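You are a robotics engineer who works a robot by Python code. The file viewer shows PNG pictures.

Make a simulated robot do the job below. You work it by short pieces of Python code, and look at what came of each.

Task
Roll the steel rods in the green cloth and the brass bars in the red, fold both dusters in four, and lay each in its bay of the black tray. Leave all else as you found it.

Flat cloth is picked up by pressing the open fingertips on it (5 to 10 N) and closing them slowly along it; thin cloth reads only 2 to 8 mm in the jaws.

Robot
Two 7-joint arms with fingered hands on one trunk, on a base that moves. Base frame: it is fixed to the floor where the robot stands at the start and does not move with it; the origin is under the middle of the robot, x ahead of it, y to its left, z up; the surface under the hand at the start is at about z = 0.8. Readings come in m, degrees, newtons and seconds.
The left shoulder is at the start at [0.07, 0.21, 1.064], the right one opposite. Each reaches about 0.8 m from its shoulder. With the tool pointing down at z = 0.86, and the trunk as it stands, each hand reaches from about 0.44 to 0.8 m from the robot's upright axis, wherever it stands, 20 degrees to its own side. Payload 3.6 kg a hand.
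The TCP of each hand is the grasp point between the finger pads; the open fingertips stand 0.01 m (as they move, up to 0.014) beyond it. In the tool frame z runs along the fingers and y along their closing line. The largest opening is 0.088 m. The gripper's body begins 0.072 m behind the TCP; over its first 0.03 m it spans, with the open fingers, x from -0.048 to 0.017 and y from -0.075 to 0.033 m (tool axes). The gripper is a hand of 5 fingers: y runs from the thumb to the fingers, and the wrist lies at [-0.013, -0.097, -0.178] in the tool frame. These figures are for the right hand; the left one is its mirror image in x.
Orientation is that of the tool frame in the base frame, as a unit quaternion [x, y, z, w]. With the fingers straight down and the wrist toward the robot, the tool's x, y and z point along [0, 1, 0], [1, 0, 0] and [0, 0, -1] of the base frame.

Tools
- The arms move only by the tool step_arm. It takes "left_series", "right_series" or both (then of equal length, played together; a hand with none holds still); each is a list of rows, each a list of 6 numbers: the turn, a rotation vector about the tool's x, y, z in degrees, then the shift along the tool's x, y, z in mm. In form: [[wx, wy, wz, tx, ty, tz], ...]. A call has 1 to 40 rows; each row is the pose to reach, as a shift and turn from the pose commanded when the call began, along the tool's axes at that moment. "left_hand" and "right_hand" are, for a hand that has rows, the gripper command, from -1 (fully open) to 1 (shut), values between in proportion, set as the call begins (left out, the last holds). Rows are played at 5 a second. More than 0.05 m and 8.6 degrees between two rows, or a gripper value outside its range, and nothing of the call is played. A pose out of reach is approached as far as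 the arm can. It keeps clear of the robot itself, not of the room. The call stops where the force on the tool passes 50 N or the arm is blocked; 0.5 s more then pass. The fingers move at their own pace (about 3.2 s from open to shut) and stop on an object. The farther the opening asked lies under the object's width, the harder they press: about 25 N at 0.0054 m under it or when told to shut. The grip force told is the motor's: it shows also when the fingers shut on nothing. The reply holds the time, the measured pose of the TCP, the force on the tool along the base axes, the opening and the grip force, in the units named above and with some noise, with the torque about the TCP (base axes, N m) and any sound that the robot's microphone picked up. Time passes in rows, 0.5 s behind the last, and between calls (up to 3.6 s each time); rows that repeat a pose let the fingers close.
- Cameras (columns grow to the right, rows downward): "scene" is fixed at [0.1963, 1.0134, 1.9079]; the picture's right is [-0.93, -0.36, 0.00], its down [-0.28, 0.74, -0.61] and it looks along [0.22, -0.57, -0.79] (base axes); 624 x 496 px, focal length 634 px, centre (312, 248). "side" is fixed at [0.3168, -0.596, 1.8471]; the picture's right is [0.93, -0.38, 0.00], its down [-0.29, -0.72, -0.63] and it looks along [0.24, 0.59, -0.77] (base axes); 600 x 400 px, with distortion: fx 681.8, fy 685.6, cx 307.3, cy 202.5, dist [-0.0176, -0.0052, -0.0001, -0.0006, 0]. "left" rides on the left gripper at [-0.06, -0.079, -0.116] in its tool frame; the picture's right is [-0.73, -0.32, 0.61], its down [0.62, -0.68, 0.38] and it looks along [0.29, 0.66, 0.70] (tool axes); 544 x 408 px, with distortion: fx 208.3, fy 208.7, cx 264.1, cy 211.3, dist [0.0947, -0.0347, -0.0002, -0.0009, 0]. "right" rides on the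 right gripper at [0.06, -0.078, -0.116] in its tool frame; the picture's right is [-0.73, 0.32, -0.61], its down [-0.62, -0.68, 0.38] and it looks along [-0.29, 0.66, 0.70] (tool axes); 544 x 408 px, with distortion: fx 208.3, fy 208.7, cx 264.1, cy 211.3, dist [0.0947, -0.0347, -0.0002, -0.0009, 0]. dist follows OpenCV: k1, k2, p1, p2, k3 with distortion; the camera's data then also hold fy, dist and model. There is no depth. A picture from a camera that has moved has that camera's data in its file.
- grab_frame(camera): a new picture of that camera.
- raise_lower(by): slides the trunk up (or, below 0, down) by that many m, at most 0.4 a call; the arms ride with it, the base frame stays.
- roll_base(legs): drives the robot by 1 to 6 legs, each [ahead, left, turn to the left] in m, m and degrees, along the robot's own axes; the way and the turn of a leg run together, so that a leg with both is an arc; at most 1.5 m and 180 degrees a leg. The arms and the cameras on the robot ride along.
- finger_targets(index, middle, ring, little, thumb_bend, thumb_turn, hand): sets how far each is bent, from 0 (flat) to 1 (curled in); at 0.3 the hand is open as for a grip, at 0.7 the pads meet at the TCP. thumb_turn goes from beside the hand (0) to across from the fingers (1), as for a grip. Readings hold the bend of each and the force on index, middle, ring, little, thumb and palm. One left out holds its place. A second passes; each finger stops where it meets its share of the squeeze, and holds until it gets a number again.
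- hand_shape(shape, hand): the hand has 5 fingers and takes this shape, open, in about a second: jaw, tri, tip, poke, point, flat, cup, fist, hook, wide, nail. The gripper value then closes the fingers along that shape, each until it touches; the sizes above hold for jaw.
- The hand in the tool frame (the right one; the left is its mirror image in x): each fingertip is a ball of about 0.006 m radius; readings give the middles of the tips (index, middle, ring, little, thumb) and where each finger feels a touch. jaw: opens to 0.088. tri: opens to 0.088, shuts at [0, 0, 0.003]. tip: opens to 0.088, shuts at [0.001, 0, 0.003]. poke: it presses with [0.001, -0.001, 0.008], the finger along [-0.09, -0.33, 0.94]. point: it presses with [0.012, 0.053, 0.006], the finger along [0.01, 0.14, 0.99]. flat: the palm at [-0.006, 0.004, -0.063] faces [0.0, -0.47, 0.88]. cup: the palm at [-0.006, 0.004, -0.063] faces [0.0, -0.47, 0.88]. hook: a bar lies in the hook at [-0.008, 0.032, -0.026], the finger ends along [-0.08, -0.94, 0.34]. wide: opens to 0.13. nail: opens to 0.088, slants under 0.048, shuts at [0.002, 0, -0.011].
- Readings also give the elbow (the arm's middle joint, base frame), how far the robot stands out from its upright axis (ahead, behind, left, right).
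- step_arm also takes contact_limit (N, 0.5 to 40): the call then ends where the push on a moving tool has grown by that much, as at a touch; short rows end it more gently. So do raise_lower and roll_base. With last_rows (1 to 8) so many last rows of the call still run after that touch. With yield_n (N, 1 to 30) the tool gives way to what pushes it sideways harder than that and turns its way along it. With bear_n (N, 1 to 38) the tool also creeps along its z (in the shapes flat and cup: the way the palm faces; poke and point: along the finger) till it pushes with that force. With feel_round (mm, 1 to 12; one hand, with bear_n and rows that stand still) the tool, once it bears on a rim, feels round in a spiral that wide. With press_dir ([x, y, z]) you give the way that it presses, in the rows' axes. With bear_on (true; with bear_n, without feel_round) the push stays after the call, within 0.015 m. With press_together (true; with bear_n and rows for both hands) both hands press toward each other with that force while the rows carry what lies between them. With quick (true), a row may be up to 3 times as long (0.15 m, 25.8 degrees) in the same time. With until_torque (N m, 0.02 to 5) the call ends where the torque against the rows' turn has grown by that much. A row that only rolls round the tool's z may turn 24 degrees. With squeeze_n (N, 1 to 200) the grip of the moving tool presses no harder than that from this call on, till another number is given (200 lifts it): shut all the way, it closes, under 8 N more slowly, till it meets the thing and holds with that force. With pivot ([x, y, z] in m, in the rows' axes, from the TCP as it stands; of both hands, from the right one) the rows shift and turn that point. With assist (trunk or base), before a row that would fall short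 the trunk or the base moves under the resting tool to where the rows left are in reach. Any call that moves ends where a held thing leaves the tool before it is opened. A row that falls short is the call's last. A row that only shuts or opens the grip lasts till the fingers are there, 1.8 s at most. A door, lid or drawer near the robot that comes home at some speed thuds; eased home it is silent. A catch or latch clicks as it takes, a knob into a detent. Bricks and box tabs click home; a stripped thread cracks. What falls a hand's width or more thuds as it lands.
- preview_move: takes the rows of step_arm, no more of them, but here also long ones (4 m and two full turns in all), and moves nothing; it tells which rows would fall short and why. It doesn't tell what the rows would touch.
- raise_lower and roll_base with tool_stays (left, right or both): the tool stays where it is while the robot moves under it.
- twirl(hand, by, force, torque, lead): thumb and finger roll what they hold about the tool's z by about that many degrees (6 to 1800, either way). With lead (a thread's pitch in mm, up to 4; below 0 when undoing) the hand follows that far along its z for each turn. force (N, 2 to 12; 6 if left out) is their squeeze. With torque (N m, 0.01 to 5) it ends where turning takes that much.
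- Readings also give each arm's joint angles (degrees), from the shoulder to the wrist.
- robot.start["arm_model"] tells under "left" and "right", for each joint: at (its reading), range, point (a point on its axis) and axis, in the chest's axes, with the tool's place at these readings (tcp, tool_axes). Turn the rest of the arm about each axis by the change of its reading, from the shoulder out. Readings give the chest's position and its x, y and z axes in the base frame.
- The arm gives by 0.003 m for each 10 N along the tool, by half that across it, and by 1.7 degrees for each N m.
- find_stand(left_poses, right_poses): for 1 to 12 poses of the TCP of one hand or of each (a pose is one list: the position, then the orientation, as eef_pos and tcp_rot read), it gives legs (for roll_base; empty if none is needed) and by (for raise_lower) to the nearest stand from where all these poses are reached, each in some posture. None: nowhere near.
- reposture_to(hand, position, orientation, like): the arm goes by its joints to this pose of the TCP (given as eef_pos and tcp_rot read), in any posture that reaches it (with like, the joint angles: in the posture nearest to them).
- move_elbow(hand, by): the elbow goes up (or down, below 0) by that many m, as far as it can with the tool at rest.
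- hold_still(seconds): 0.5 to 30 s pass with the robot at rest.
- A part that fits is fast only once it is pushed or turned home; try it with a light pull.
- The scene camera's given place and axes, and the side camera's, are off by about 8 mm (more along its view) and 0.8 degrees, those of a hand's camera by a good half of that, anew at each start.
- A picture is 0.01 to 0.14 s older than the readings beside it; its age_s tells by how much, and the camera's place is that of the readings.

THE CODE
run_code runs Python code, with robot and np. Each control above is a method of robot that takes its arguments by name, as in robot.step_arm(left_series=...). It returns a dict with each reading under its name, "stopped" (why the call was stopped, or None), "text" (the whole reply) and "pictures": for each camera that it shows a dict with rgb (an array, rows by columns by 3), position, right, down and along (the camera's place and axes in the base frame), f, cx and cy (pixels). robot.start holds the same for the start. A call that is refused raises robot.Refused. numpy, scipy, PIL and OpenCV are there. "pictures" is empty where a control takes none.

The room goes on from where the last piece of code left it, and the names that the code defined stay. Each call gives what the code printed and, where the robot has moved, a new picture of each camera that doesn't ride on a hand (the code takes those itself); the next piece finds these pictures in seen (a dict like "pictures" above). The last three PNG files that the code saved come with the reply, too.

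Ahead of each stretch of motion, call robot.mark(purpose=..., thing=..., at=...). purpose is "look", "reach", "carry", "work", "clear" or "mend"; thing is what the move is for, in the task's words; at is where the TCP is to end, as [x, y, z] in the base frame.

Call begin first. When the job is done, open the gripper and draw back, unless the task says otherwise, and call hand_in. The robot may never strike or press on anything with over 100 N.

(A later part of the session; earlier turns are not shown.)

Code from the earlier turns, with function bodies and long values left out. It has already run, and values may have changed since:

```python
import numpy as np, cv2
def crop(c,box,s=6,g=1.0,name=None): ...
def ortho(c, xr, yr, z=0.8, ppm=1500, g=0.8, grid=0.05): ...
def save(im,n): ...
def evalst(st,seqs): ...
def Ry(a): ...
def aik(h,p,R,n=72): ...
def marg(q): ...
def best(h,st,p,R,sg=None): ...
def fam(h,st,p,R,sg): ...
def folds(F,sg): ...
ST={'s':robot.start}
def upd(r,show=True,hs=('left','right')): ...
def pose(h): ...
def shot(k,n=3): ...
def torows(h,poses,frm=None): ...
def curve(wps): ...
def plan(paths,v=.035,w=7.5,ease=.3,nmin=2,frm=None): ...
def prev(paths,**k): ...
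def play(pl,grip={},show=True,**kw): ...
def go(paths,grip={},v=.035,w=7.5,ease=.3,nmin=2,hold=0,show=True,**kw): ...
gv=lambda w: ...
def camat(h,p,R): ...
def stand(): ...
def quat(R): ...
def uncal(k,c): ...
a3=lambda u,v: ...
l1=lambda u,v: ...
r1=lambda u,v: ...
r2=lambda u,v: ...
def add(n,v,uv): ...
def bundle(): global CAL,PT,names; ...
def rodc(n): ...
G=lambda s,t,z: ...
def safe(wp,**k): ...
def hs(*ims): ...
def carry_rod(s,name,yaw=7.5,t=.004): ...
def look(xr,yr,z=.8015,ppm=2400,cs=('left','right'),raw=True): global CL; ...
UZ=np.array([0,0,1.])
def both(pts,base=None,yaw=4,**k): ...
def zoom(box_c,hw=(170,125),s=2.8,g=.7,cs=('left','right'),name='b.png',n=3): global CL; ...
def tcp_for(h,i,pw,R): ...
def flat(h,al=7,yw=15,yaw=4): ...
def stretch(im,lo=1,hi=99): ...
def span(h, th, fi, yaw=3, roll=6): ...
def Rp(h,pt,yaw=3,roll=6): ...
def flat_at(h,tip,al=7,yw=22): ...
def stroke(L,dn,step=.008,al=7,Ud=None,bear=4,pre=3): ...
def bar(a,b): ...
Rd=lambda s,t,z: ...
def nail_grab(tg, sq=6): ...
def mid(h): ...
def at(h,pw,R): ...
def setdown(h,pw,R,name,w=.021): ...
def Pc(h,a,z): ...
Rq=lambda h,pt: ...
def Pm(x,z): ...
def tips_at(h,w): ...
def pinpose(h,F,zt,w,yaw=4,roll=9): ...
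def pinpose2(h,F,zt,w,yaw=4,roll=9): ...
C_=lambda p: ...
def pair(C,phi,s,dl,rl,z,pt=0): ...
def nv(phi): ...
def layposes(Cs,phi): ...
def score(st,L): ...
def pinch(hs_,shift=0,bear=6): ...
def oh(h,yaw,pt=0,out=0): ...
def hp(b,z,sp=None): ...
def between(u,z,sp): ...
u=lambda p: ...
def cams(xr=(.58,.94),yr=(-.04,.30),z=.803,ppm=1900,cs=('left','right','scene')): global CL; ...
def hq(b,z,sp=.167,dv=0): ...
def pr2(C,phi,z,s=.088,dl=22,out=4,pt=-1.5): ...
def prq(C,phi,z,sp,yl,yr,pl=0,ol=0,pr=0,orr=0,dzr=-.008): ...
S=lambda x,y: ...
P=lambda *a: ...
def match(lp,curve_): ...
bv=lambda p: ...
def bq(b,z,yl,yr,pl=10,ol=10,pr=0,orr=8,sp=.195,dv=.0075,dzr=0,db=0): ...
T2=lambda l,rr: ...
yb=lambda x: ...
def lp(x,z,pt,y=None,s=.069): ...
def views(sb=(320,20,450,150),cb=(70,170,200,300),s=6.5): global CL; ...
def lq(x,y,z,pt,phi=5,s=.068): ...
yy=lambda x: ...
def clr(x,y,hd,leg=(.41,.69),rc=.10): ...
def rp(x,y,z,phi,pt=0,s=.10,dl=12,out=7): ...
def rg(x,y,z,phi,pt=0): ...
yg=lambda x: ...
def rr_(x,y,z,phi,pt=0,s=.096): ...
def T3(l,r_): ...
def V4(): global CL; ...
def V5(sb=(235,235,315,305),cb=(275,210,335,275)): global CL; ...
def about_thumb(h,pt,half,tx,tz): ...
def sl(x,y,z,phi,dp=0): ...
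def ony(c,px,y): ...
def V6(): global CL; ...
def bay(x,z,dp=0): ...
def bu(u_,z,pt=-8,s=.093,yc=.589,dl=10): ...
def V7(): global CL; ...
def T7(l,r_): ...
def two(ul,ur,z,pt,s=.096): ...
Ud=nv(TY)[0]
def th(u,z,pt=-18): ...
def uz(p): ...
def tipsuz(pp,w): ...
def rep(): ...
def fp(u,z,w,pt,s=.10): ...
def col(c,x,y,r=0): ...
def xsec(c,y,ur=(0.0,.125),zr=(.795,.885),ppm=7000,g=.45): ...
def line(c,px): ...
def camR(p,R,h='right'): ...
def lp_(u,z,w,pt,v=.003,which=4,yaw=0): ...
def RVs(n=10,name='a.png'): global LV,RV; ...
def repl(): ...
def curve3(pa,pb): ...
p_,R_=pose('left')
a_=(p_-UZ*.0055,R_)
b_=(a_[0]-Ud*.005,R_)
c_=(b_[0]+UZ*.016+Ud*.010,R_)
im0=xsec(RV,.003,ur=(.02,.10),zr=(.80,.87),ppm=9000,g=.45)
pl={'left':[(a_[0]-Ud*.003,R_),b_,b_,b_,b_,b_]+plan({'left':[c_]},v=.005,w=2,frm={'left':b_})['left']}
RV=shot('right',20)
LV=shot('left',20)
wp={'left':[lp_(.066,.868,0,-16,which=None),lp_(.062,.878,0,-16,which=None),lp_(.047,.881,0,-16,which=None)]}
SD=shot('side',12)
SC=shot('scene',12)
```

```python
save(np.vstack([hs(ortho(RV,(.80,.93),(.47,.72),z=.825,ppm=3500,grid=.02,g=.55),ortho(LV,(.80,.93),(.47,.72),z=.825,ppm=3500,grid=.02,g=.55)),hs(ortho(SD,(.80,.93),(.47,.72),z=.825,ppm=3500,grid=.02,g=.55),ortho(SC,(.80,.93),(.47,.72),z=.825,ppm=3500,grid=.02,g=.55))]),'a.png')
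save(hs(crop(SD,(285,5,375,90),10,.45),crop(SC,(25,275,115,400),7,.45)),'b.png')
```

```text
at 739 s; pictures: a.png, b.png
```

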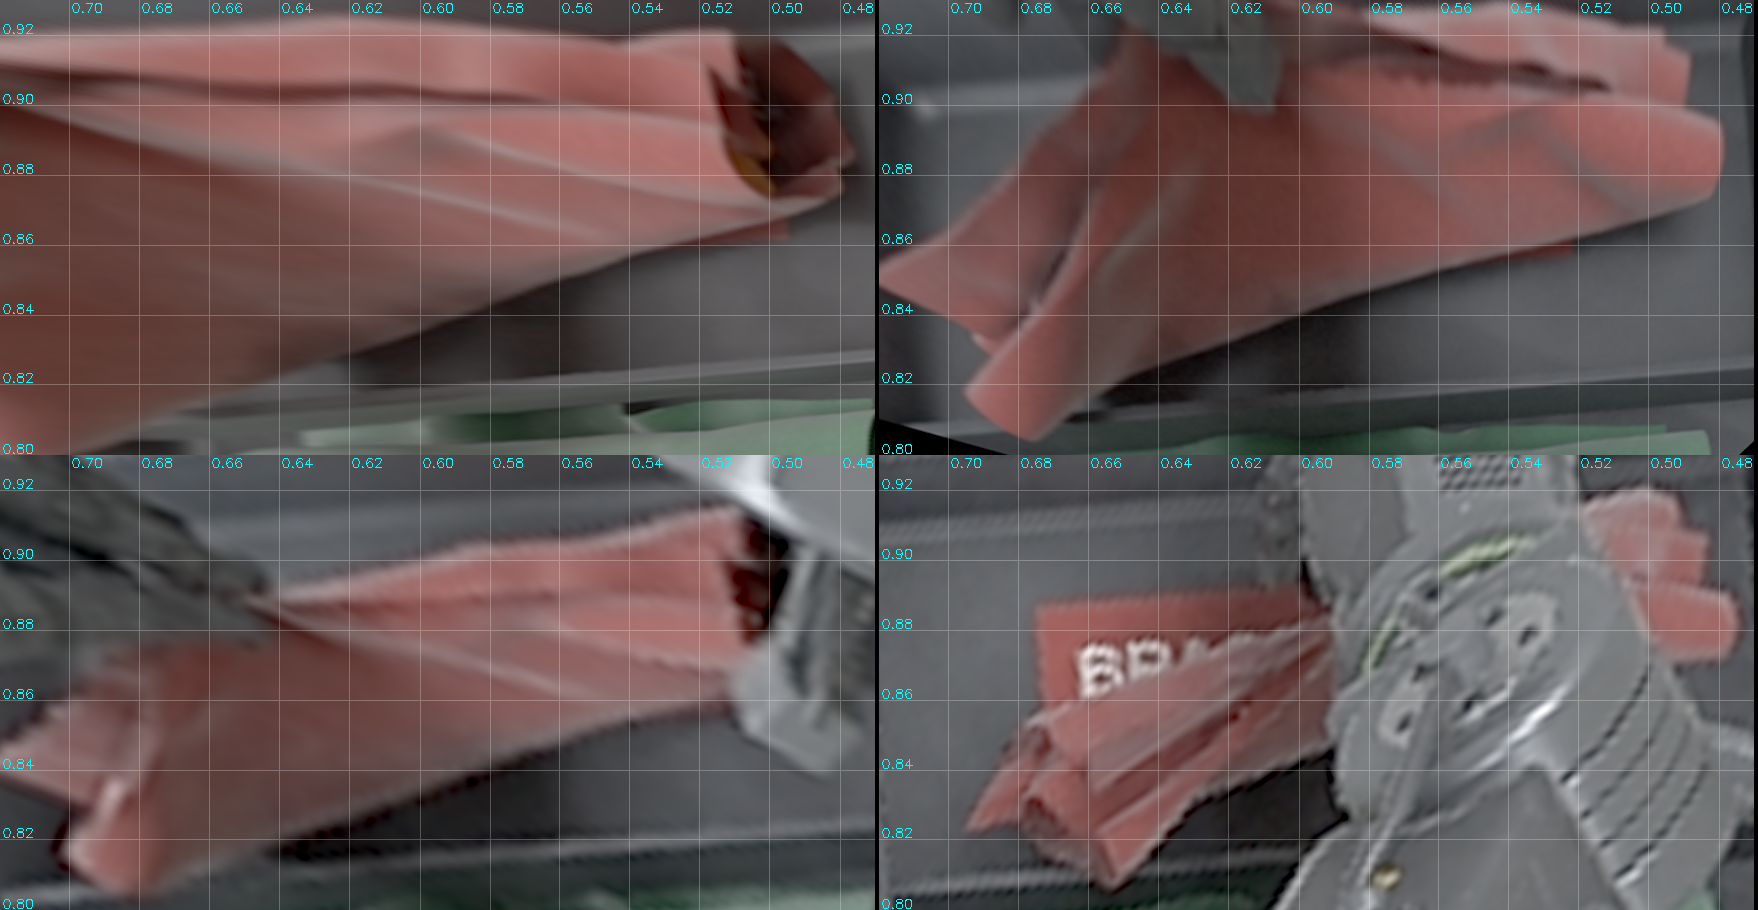

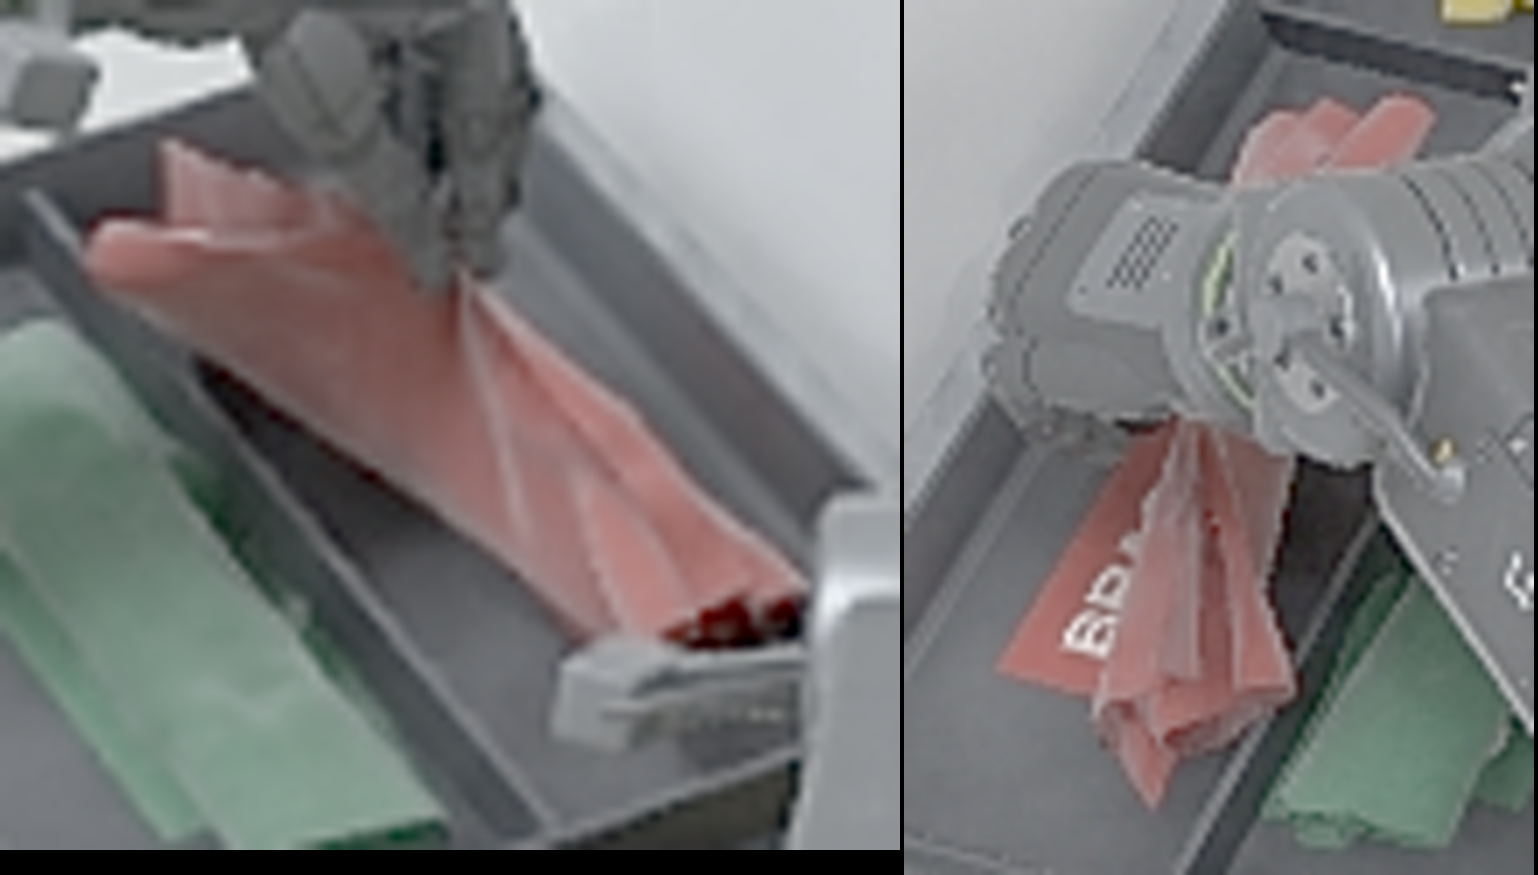

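```python
wp={'left':[lp_(.046,.877,0,-16,which=None,yaw=-12)]}
print(safe(wp,v=.005,w=1.8))
r=go(wp,v=.005,w=1.8,hold=2)
repl();RVs()
SD=shot('side',6);SC=shot('scene',6)
save(np.vstack([hs(ortho(RV,(.80,.93),(.47,.72),z=.825,ppm=3500,grid=.02,g=.55),ortho(LV,(.80,.93),(.47,.72),z=.825,ppm=3500,grid=.02,g=.55)),hs(ortho(SD,(.80,.93),(.47,.72),z=.825,ppm=3500,grid=.02,g=.55),ortho(SC,(.80,.93),(.47,.72),z=.825,ppm=3500,grid=.02,g=.55))]),'b.png')
```

```text
True
t 745.0 stopped: None
  left [0.8601 0.596  0.8794] ypr [ -9.8 -15.6  -7.3] F [0.4, 0.3, 0.0] w 0.0 g 18.4 [0.0, 0.0, 0.1, 0.0, 0.0, 0.0] q [78.1, 31.6, -87.9, 74.4, 68.6, -31.0, 24.6]
[0.55, 0.0, 0.15] None [(0.0468, 0.5885, 0.8765), (0.05, 0.6008, 0.8737), (0.0516, 0.6181, 0.8764), (0.0422, 0.5948, 0.8745)]
at 745 s; pictures: scene, side, a.png, b.png
```

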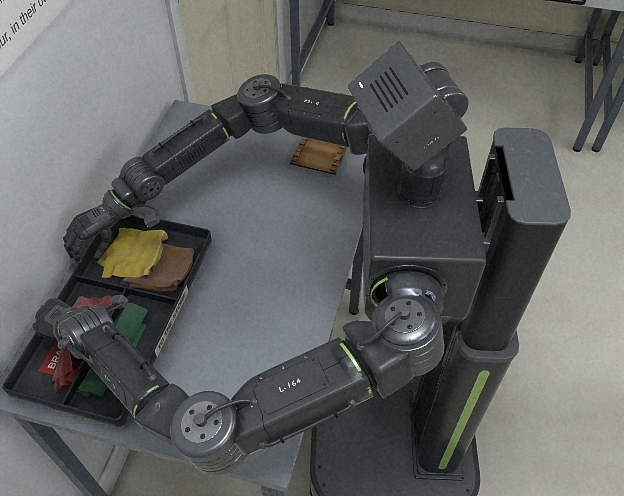

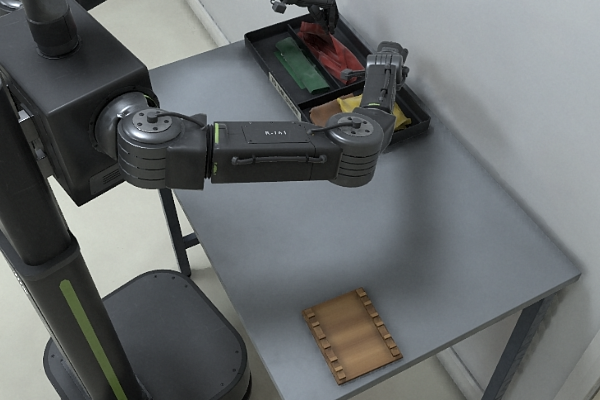

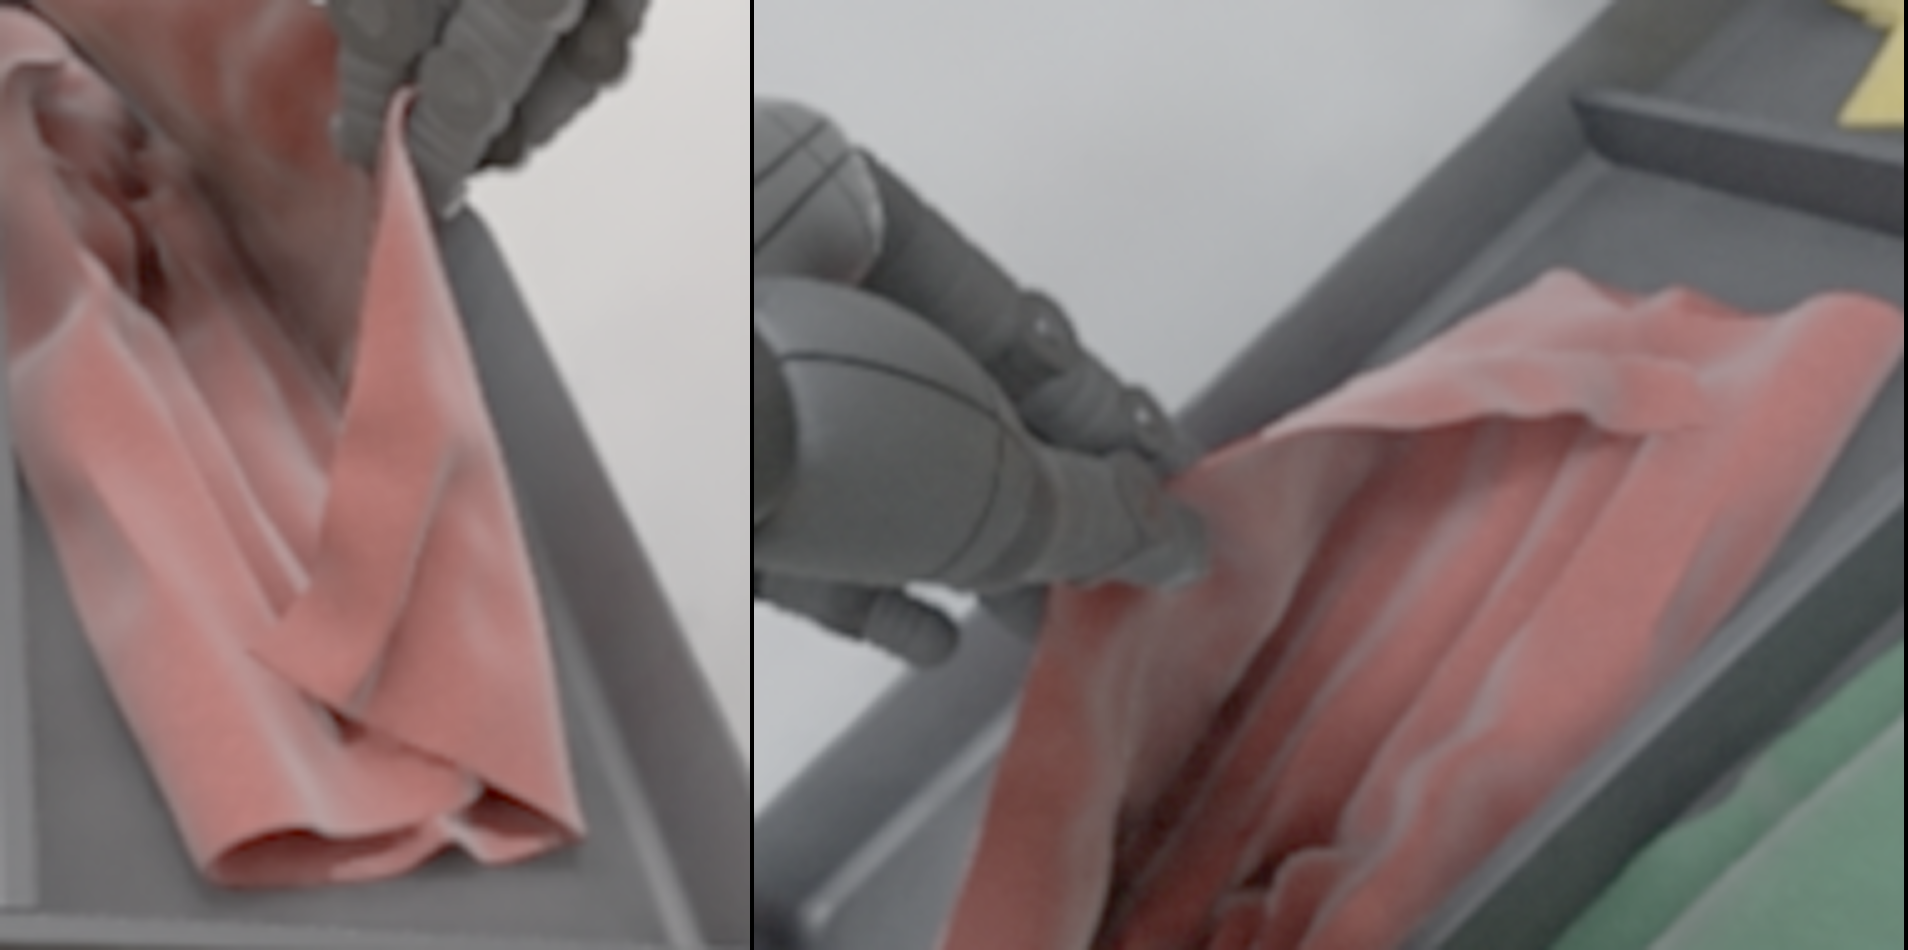

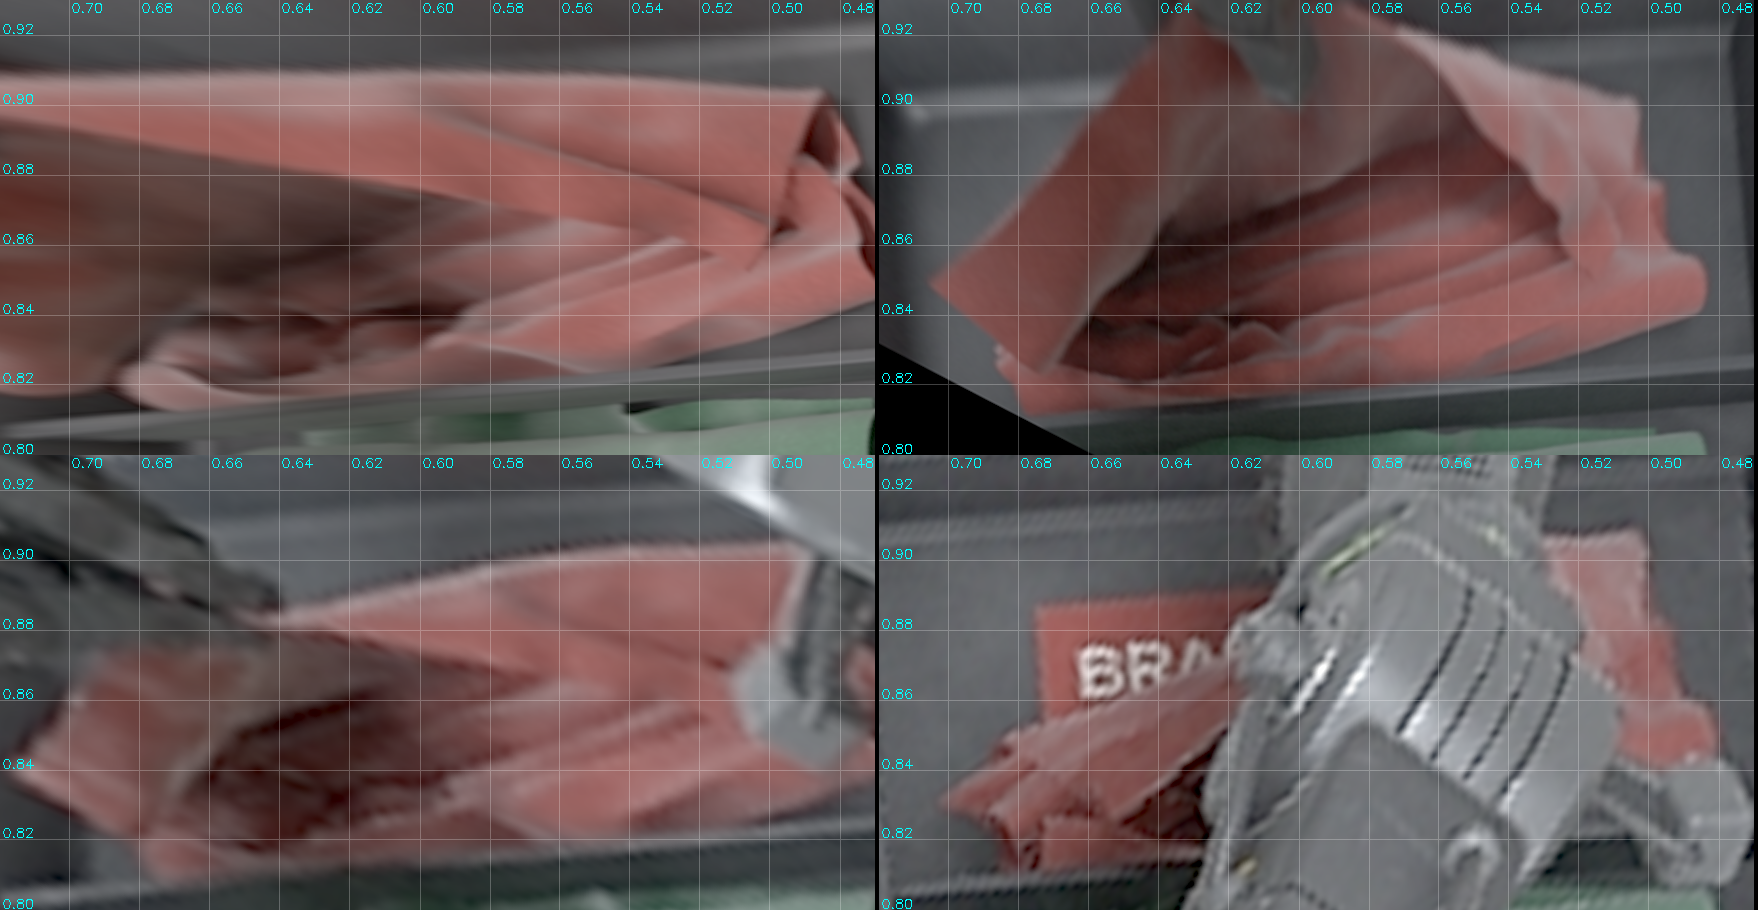

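```python
print([l for l in ST['s']['text'].split('\n') if 'sound' in l or 'thud' in l or 'stopp' in l or 'heard' in l])
RV=shot('right',20);LV=shot('left',20);SD=shot('side',12);SC=shot('scene',12)
save(crop(LV,(190,170,440,400),6,.42),'a.png')
save(hs(crop(RV,(60,45,220,245),5,.42),crop(SD,(280,5,375,90),11,.42)),'b.png')
```

```text
[]
at 745 s; pictures: a.png, b.png
```

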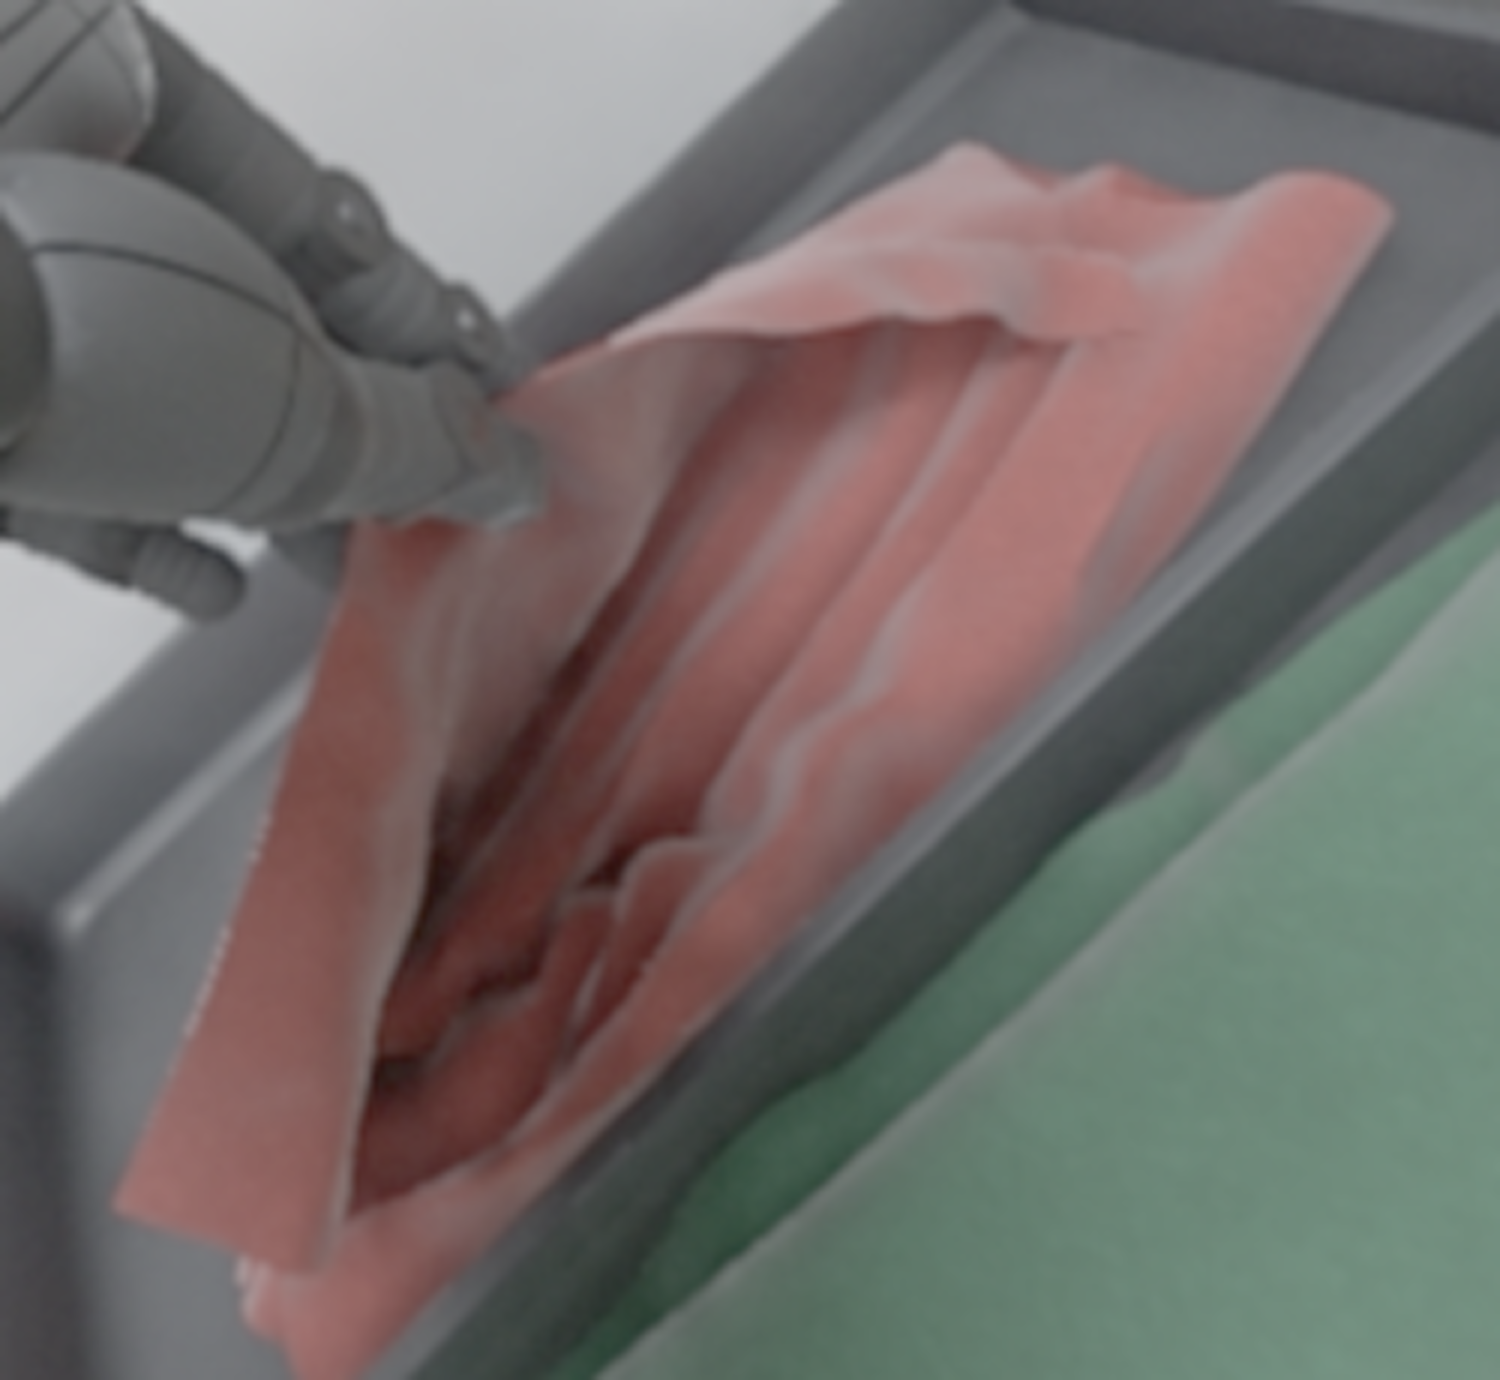

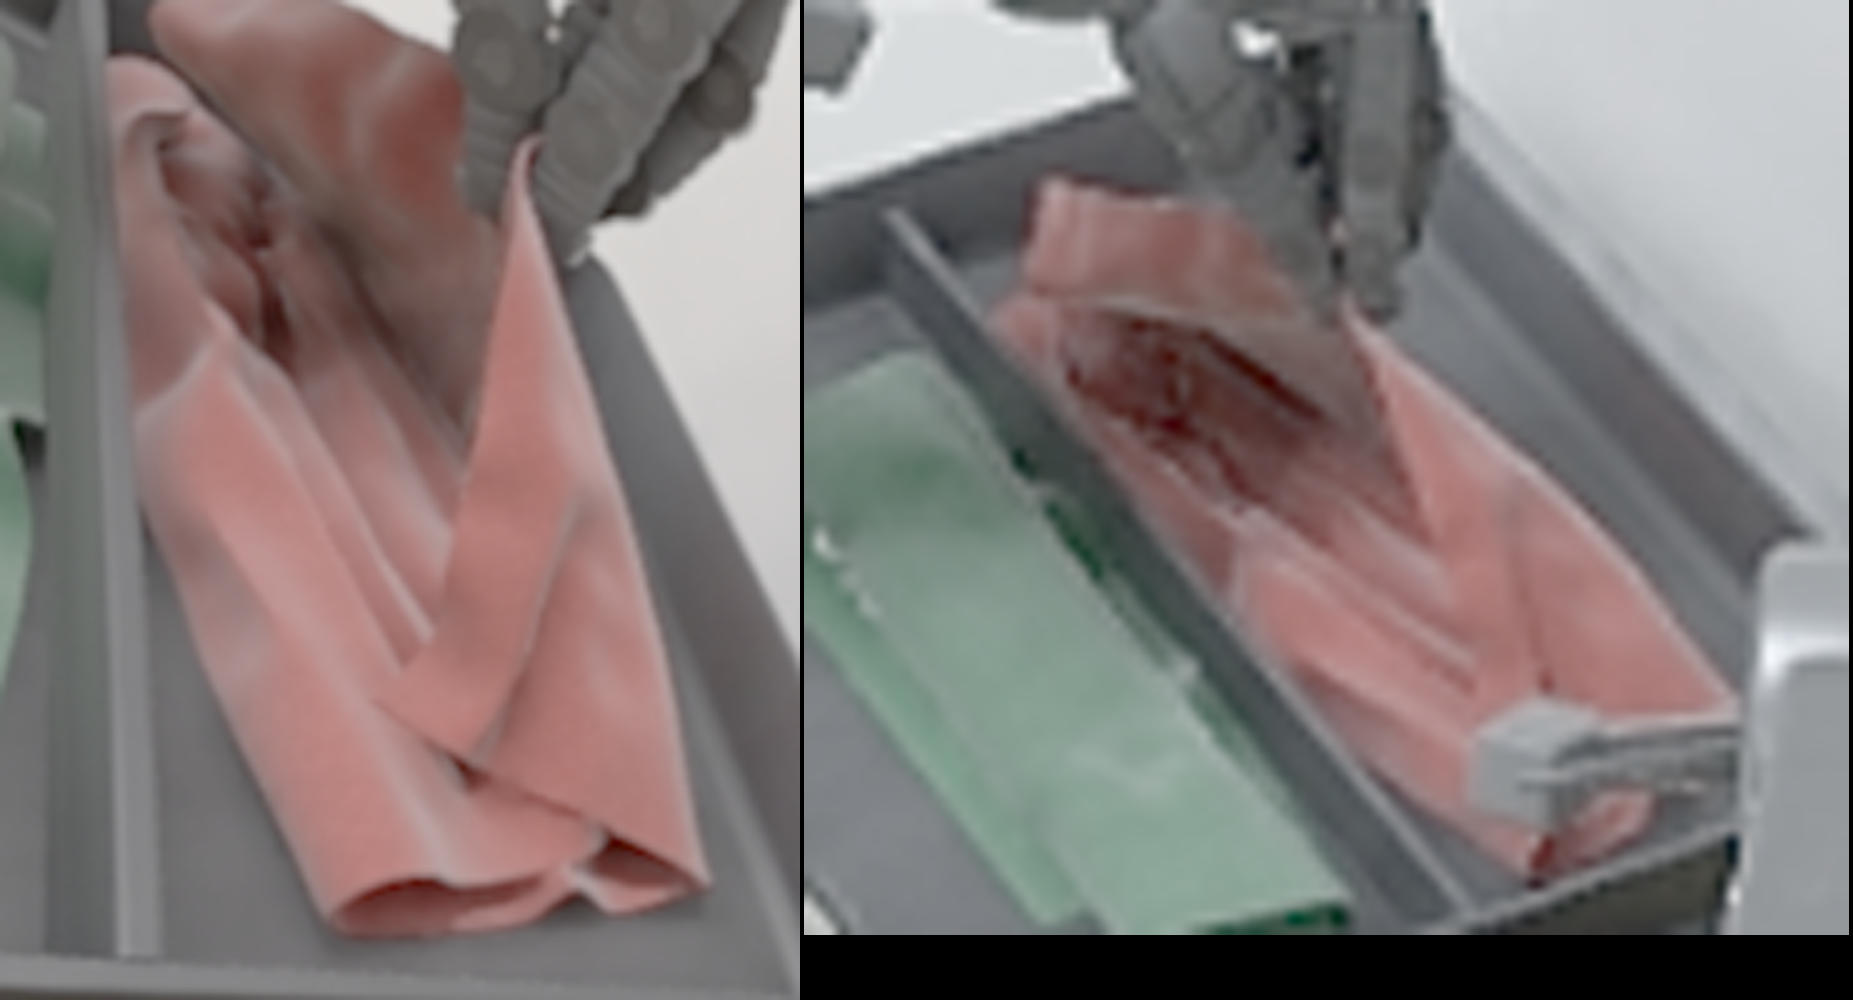

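```python
import inspect
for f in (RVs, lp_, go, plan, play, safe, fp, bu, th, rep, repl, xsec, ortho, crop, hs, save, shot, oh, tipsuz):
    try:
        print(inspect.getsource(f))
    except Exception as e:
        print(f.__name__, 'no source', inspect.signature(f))
RVs()
side=shot('side',4); scene=shot('scene',4)
save(hs([crop(side,(235,0,445,175),4.4,.75),crop(scene,(0,200,220,430),3.4,.75)]),'b.png')
```

```text
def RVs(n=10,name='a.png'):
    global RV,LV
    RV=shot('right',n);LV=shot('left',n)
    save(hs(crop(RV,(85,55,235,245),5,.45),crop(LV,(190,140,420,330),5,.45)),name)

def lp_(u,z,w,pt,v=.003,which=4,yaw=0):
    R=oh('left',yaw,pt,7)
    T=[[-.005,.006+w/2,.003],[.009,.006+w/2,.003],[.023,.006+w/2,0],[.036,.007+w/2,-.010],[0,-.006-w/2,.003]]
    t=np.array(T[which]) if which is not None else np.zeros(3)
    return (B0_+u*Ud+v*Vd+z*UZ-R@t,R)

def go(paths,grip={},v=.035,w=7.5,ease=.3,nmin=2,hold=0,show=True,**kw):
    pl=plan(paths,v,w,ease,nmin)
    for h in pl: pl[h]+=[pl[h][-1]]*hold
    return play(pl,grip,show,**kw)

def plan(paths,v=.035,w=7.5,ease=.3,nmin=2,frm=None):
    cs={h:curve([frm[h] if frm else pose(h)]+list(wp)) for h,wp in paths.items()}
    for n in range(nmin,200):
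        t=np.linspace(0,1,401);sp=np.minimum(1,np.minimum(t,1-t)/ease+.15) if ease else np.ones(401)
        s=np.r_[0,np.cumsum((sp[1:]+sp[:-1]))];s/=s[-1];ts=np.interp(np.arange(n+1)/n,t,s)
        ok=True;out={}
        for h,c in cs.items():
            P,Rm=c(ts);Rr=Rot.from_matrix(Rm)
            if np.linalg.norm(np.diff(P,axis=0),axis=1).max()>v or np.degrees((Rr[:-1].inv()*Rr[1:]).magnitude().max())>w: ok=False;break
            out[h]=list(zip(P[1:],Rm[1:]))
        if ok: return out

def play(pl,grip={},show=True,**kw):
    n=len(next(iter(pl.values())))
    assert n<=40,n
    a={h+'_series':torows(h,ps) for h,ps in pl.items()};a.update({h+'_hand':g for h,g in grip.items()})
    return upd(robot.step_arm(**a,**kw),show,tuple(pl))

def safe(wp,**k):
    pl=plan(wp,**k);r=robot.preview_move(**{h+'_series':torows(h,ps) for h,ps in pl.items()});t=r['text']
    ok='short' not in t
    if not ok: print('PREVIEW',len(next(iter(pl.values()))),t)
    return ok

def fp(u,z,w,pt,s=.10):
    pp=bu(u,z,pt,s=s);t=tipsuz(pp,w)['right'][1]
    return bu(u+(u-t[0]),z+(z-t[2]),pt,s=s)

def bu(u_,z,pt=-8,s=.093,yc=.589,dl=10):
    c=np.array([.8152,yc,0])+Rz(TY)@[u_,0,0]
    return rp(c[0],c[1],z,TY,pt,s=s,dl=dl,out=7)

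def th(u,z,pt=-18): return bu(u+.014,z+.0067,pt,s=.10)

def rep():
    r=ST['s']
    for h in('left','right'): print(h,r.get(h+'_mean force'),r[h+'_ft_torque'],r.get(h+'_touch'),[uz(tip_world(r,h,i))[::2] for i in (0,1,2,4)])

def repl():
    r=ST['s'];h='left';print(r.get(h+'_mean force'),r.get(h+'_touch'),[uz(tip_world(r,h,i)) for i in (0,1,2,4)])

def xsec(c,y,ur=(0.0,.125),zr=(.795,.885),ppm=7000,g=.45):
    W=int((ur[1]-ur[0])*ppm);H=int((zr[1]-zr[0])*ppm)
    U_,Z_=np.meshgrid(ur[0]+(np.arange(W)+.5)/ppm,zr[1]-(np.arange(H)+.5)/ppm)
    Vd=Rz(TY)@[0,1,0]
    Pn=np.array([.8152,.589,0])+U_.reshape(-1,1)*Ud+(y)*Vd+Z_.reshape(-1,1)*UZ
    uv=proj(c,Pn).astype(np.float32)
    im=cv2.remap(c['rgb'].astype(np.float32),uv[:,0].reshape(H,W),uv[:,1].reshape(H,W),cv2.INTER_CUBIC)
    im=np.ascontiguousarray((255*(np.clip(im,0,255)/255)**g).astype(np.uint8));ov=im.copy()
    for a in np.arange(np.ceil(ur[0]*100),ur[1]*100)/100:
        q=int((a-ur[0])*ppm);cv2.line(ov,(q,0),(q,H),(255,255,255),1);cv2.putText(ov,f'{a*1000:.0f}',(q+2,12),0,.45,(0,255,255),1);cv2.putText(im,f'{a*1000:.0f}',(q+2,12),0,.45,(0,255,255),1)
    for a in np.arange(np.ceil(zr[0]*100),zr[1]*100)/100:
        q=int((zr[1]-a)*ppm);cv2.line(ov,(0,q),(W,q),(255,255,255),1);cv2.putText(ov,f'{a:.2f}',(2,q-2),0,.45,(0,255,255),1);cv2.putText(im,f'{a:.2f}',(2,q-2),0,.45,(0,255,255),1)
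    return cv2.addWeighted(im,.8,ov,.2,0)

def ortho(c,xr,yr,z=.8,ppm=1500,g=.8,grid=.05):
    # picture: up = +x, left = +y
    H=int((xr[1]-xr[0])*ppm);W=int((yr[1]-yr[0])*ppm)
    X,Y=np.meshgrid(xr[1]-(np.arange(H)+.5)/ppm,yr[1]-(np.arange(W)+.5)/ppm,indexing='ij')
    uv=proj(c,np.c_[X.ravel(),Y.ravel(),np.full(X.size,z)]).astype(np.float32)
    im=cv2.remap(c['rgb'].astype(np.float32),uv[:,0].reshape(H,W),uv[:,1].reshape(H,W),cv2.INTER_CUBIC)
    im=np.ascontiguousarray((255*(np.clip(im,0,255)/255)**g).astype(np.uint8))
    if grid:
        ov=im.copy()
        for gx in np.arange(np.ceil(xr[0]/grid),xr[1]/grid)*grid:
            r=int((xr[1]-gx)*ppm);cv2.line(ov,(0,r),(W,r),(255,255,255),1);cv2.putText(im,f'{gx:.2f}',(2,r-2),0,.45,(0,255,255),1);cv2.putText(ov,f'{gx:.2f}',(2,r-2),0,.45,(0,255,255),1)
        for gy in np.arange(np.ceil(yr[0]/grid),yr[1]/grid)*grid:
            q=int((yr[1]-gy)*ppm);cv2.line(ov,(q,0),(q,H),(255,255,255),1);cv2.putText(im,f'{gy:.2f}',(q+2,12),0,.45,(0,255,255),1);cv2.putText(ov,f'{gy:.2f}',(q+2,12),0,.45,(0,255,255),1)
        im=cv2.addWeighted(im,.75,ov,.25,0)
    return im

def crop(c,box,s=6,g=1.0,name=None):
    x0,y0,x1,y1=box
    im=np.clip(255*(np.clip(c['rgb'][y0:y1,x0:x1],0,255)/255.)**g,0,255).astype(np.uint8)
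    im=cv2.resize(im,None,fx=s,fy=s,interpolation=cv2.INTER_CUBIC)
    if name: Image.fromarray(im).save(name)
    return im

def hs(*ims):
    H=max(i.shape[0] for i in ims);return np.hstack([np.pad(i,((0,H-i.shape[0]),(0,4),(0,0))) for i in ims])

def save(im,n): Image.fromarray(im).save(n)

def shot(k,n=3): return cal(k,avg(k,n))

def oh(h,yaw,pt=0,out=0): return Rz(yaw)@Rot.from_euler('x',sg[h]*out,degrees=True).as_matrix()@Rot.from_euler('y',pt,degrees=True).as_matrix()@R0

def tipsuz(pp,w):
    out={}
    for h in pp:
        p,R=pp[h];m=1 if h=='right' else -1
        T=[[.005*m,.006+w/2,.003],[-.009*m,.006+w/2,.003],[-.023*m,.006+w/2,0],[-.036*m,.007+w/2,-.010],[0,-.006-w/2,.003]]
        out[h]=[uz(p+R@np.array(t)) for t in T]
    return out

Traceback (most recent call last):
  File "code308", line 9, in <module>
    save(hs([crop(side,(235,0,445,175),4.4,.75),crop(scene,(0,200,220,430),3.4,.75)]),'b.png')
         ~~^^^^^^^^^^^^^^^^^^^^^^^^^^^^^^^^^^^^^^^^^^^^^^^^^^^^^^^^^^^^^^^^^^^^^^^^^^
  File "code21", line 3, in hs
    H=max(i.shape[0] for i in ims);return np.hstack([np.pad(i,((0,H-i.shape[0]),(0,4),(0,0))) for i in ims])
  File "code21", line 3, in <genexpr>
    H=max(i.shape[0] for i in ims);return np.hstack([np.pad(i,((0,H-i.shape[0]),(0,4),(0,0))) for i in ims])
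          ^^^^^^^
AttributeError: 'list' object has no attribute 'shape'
at 745 s; pictures: a.png
```

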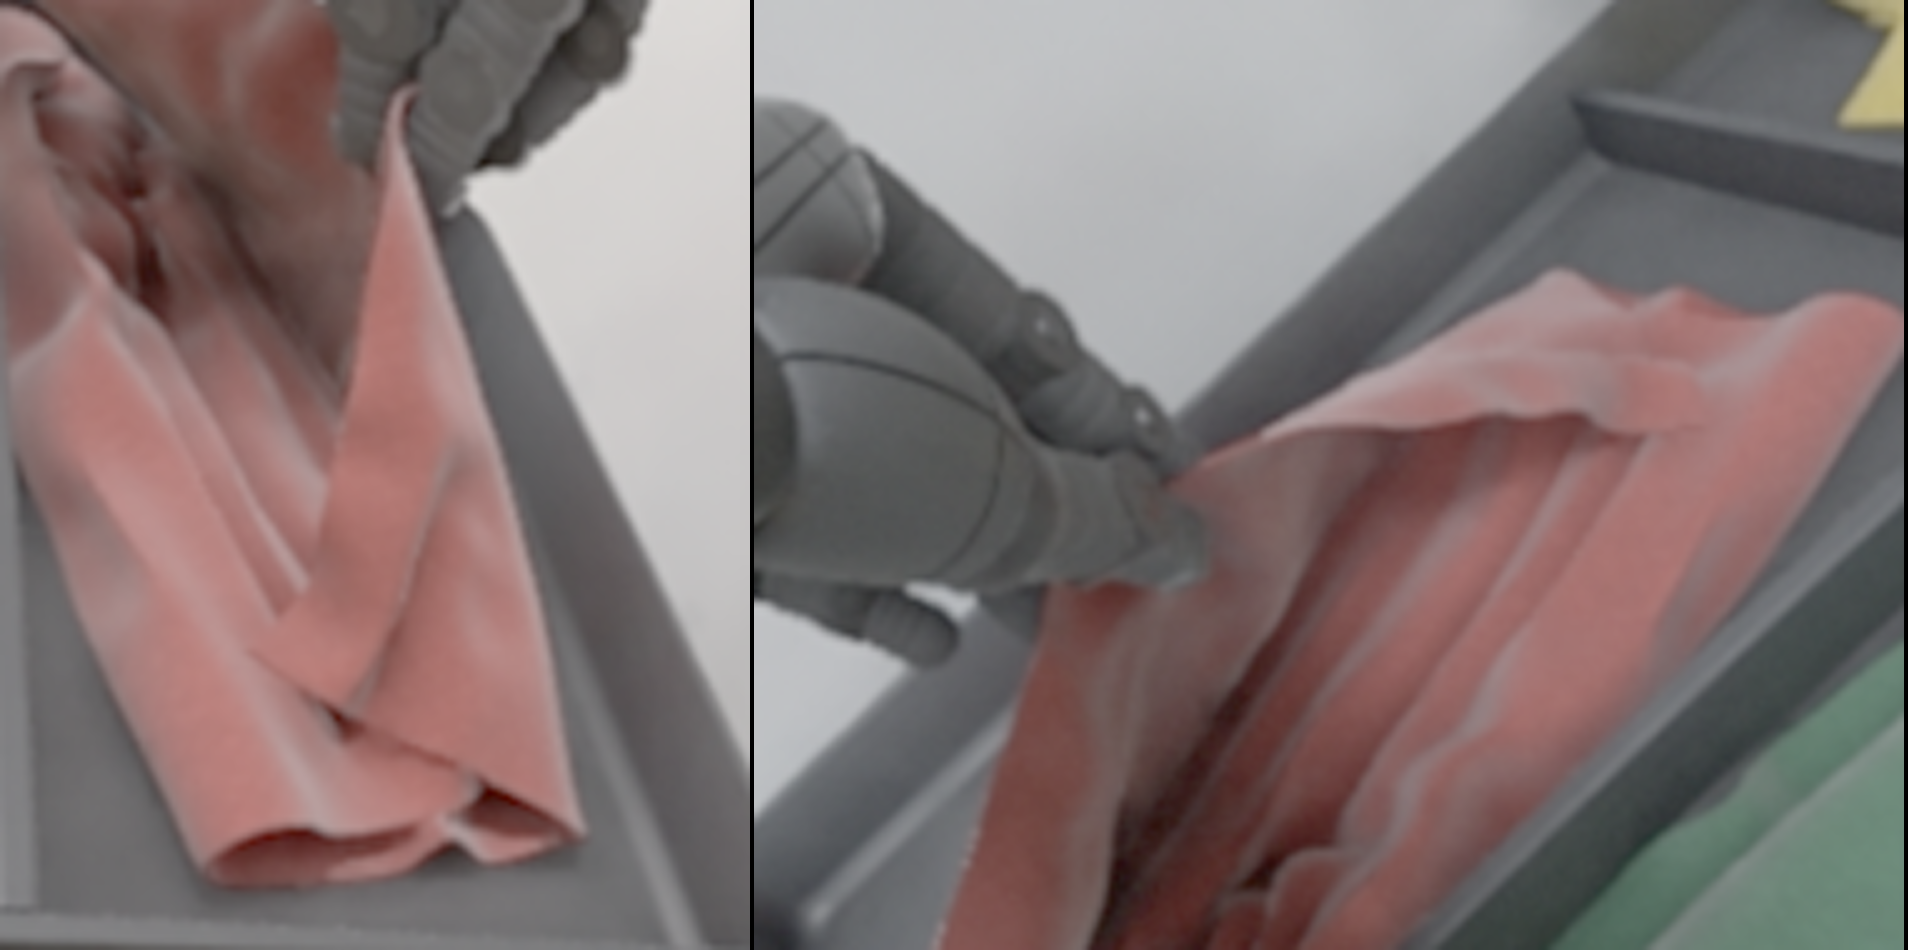

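```python
side=shot('side',6); scene=shot('scene',6)
save(hs(crop(side,(235,0,445,175),4.4,.75),crop(scene,(0,200,220,430),3.4,.75)),'b.png')
save(hs(crop(LV,(0,0,544,408),1.8,.55),crop(RV,(0,0,544,408),1.8,.55)),'a.png')
print(pose('left'),pose('right'))
repl()
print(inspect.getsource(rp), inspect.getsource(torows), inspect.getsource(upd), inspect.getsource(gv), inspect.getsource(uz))
```

```text
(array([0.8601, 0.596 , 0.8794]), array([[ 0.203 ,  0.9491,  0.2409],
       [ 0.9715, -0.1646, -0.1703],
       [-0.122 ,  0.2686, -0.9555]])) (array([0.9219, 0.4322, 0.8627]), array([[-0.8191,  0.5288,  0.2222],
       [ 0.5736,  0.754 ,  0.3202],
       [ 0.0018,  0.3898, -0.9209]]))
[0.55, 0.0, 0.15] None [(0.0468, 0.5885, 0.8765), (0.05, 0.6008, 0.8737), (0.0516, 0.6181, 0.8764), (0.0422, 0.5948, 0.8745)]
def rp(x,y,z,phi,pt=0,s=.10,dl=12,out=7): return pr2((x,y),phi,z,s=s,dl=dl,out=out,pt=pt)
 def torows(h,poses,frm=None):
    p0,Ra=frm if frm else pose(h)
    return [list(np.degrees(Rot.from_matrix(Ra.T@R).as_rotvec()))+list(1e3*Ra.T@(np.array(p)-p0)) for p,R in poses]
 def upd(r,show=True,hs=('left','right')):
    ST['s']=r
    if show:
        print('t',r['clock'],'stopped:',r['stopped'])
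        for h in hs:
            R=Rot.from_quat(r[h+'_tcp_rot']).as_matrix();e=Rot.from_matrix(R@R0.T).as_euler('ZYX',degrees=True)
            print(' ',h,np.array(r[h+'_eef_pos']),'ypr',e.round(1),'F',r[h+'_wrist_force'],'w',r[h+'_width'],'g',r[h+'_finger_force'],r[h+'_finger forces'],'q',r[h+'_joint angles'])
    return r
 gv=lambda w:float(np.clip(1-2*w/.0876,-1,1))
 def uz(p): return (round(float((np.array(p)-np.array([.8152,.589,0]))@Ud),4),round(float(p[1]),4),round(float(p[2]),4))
at 745 s; pictures: b.png, a.png
```

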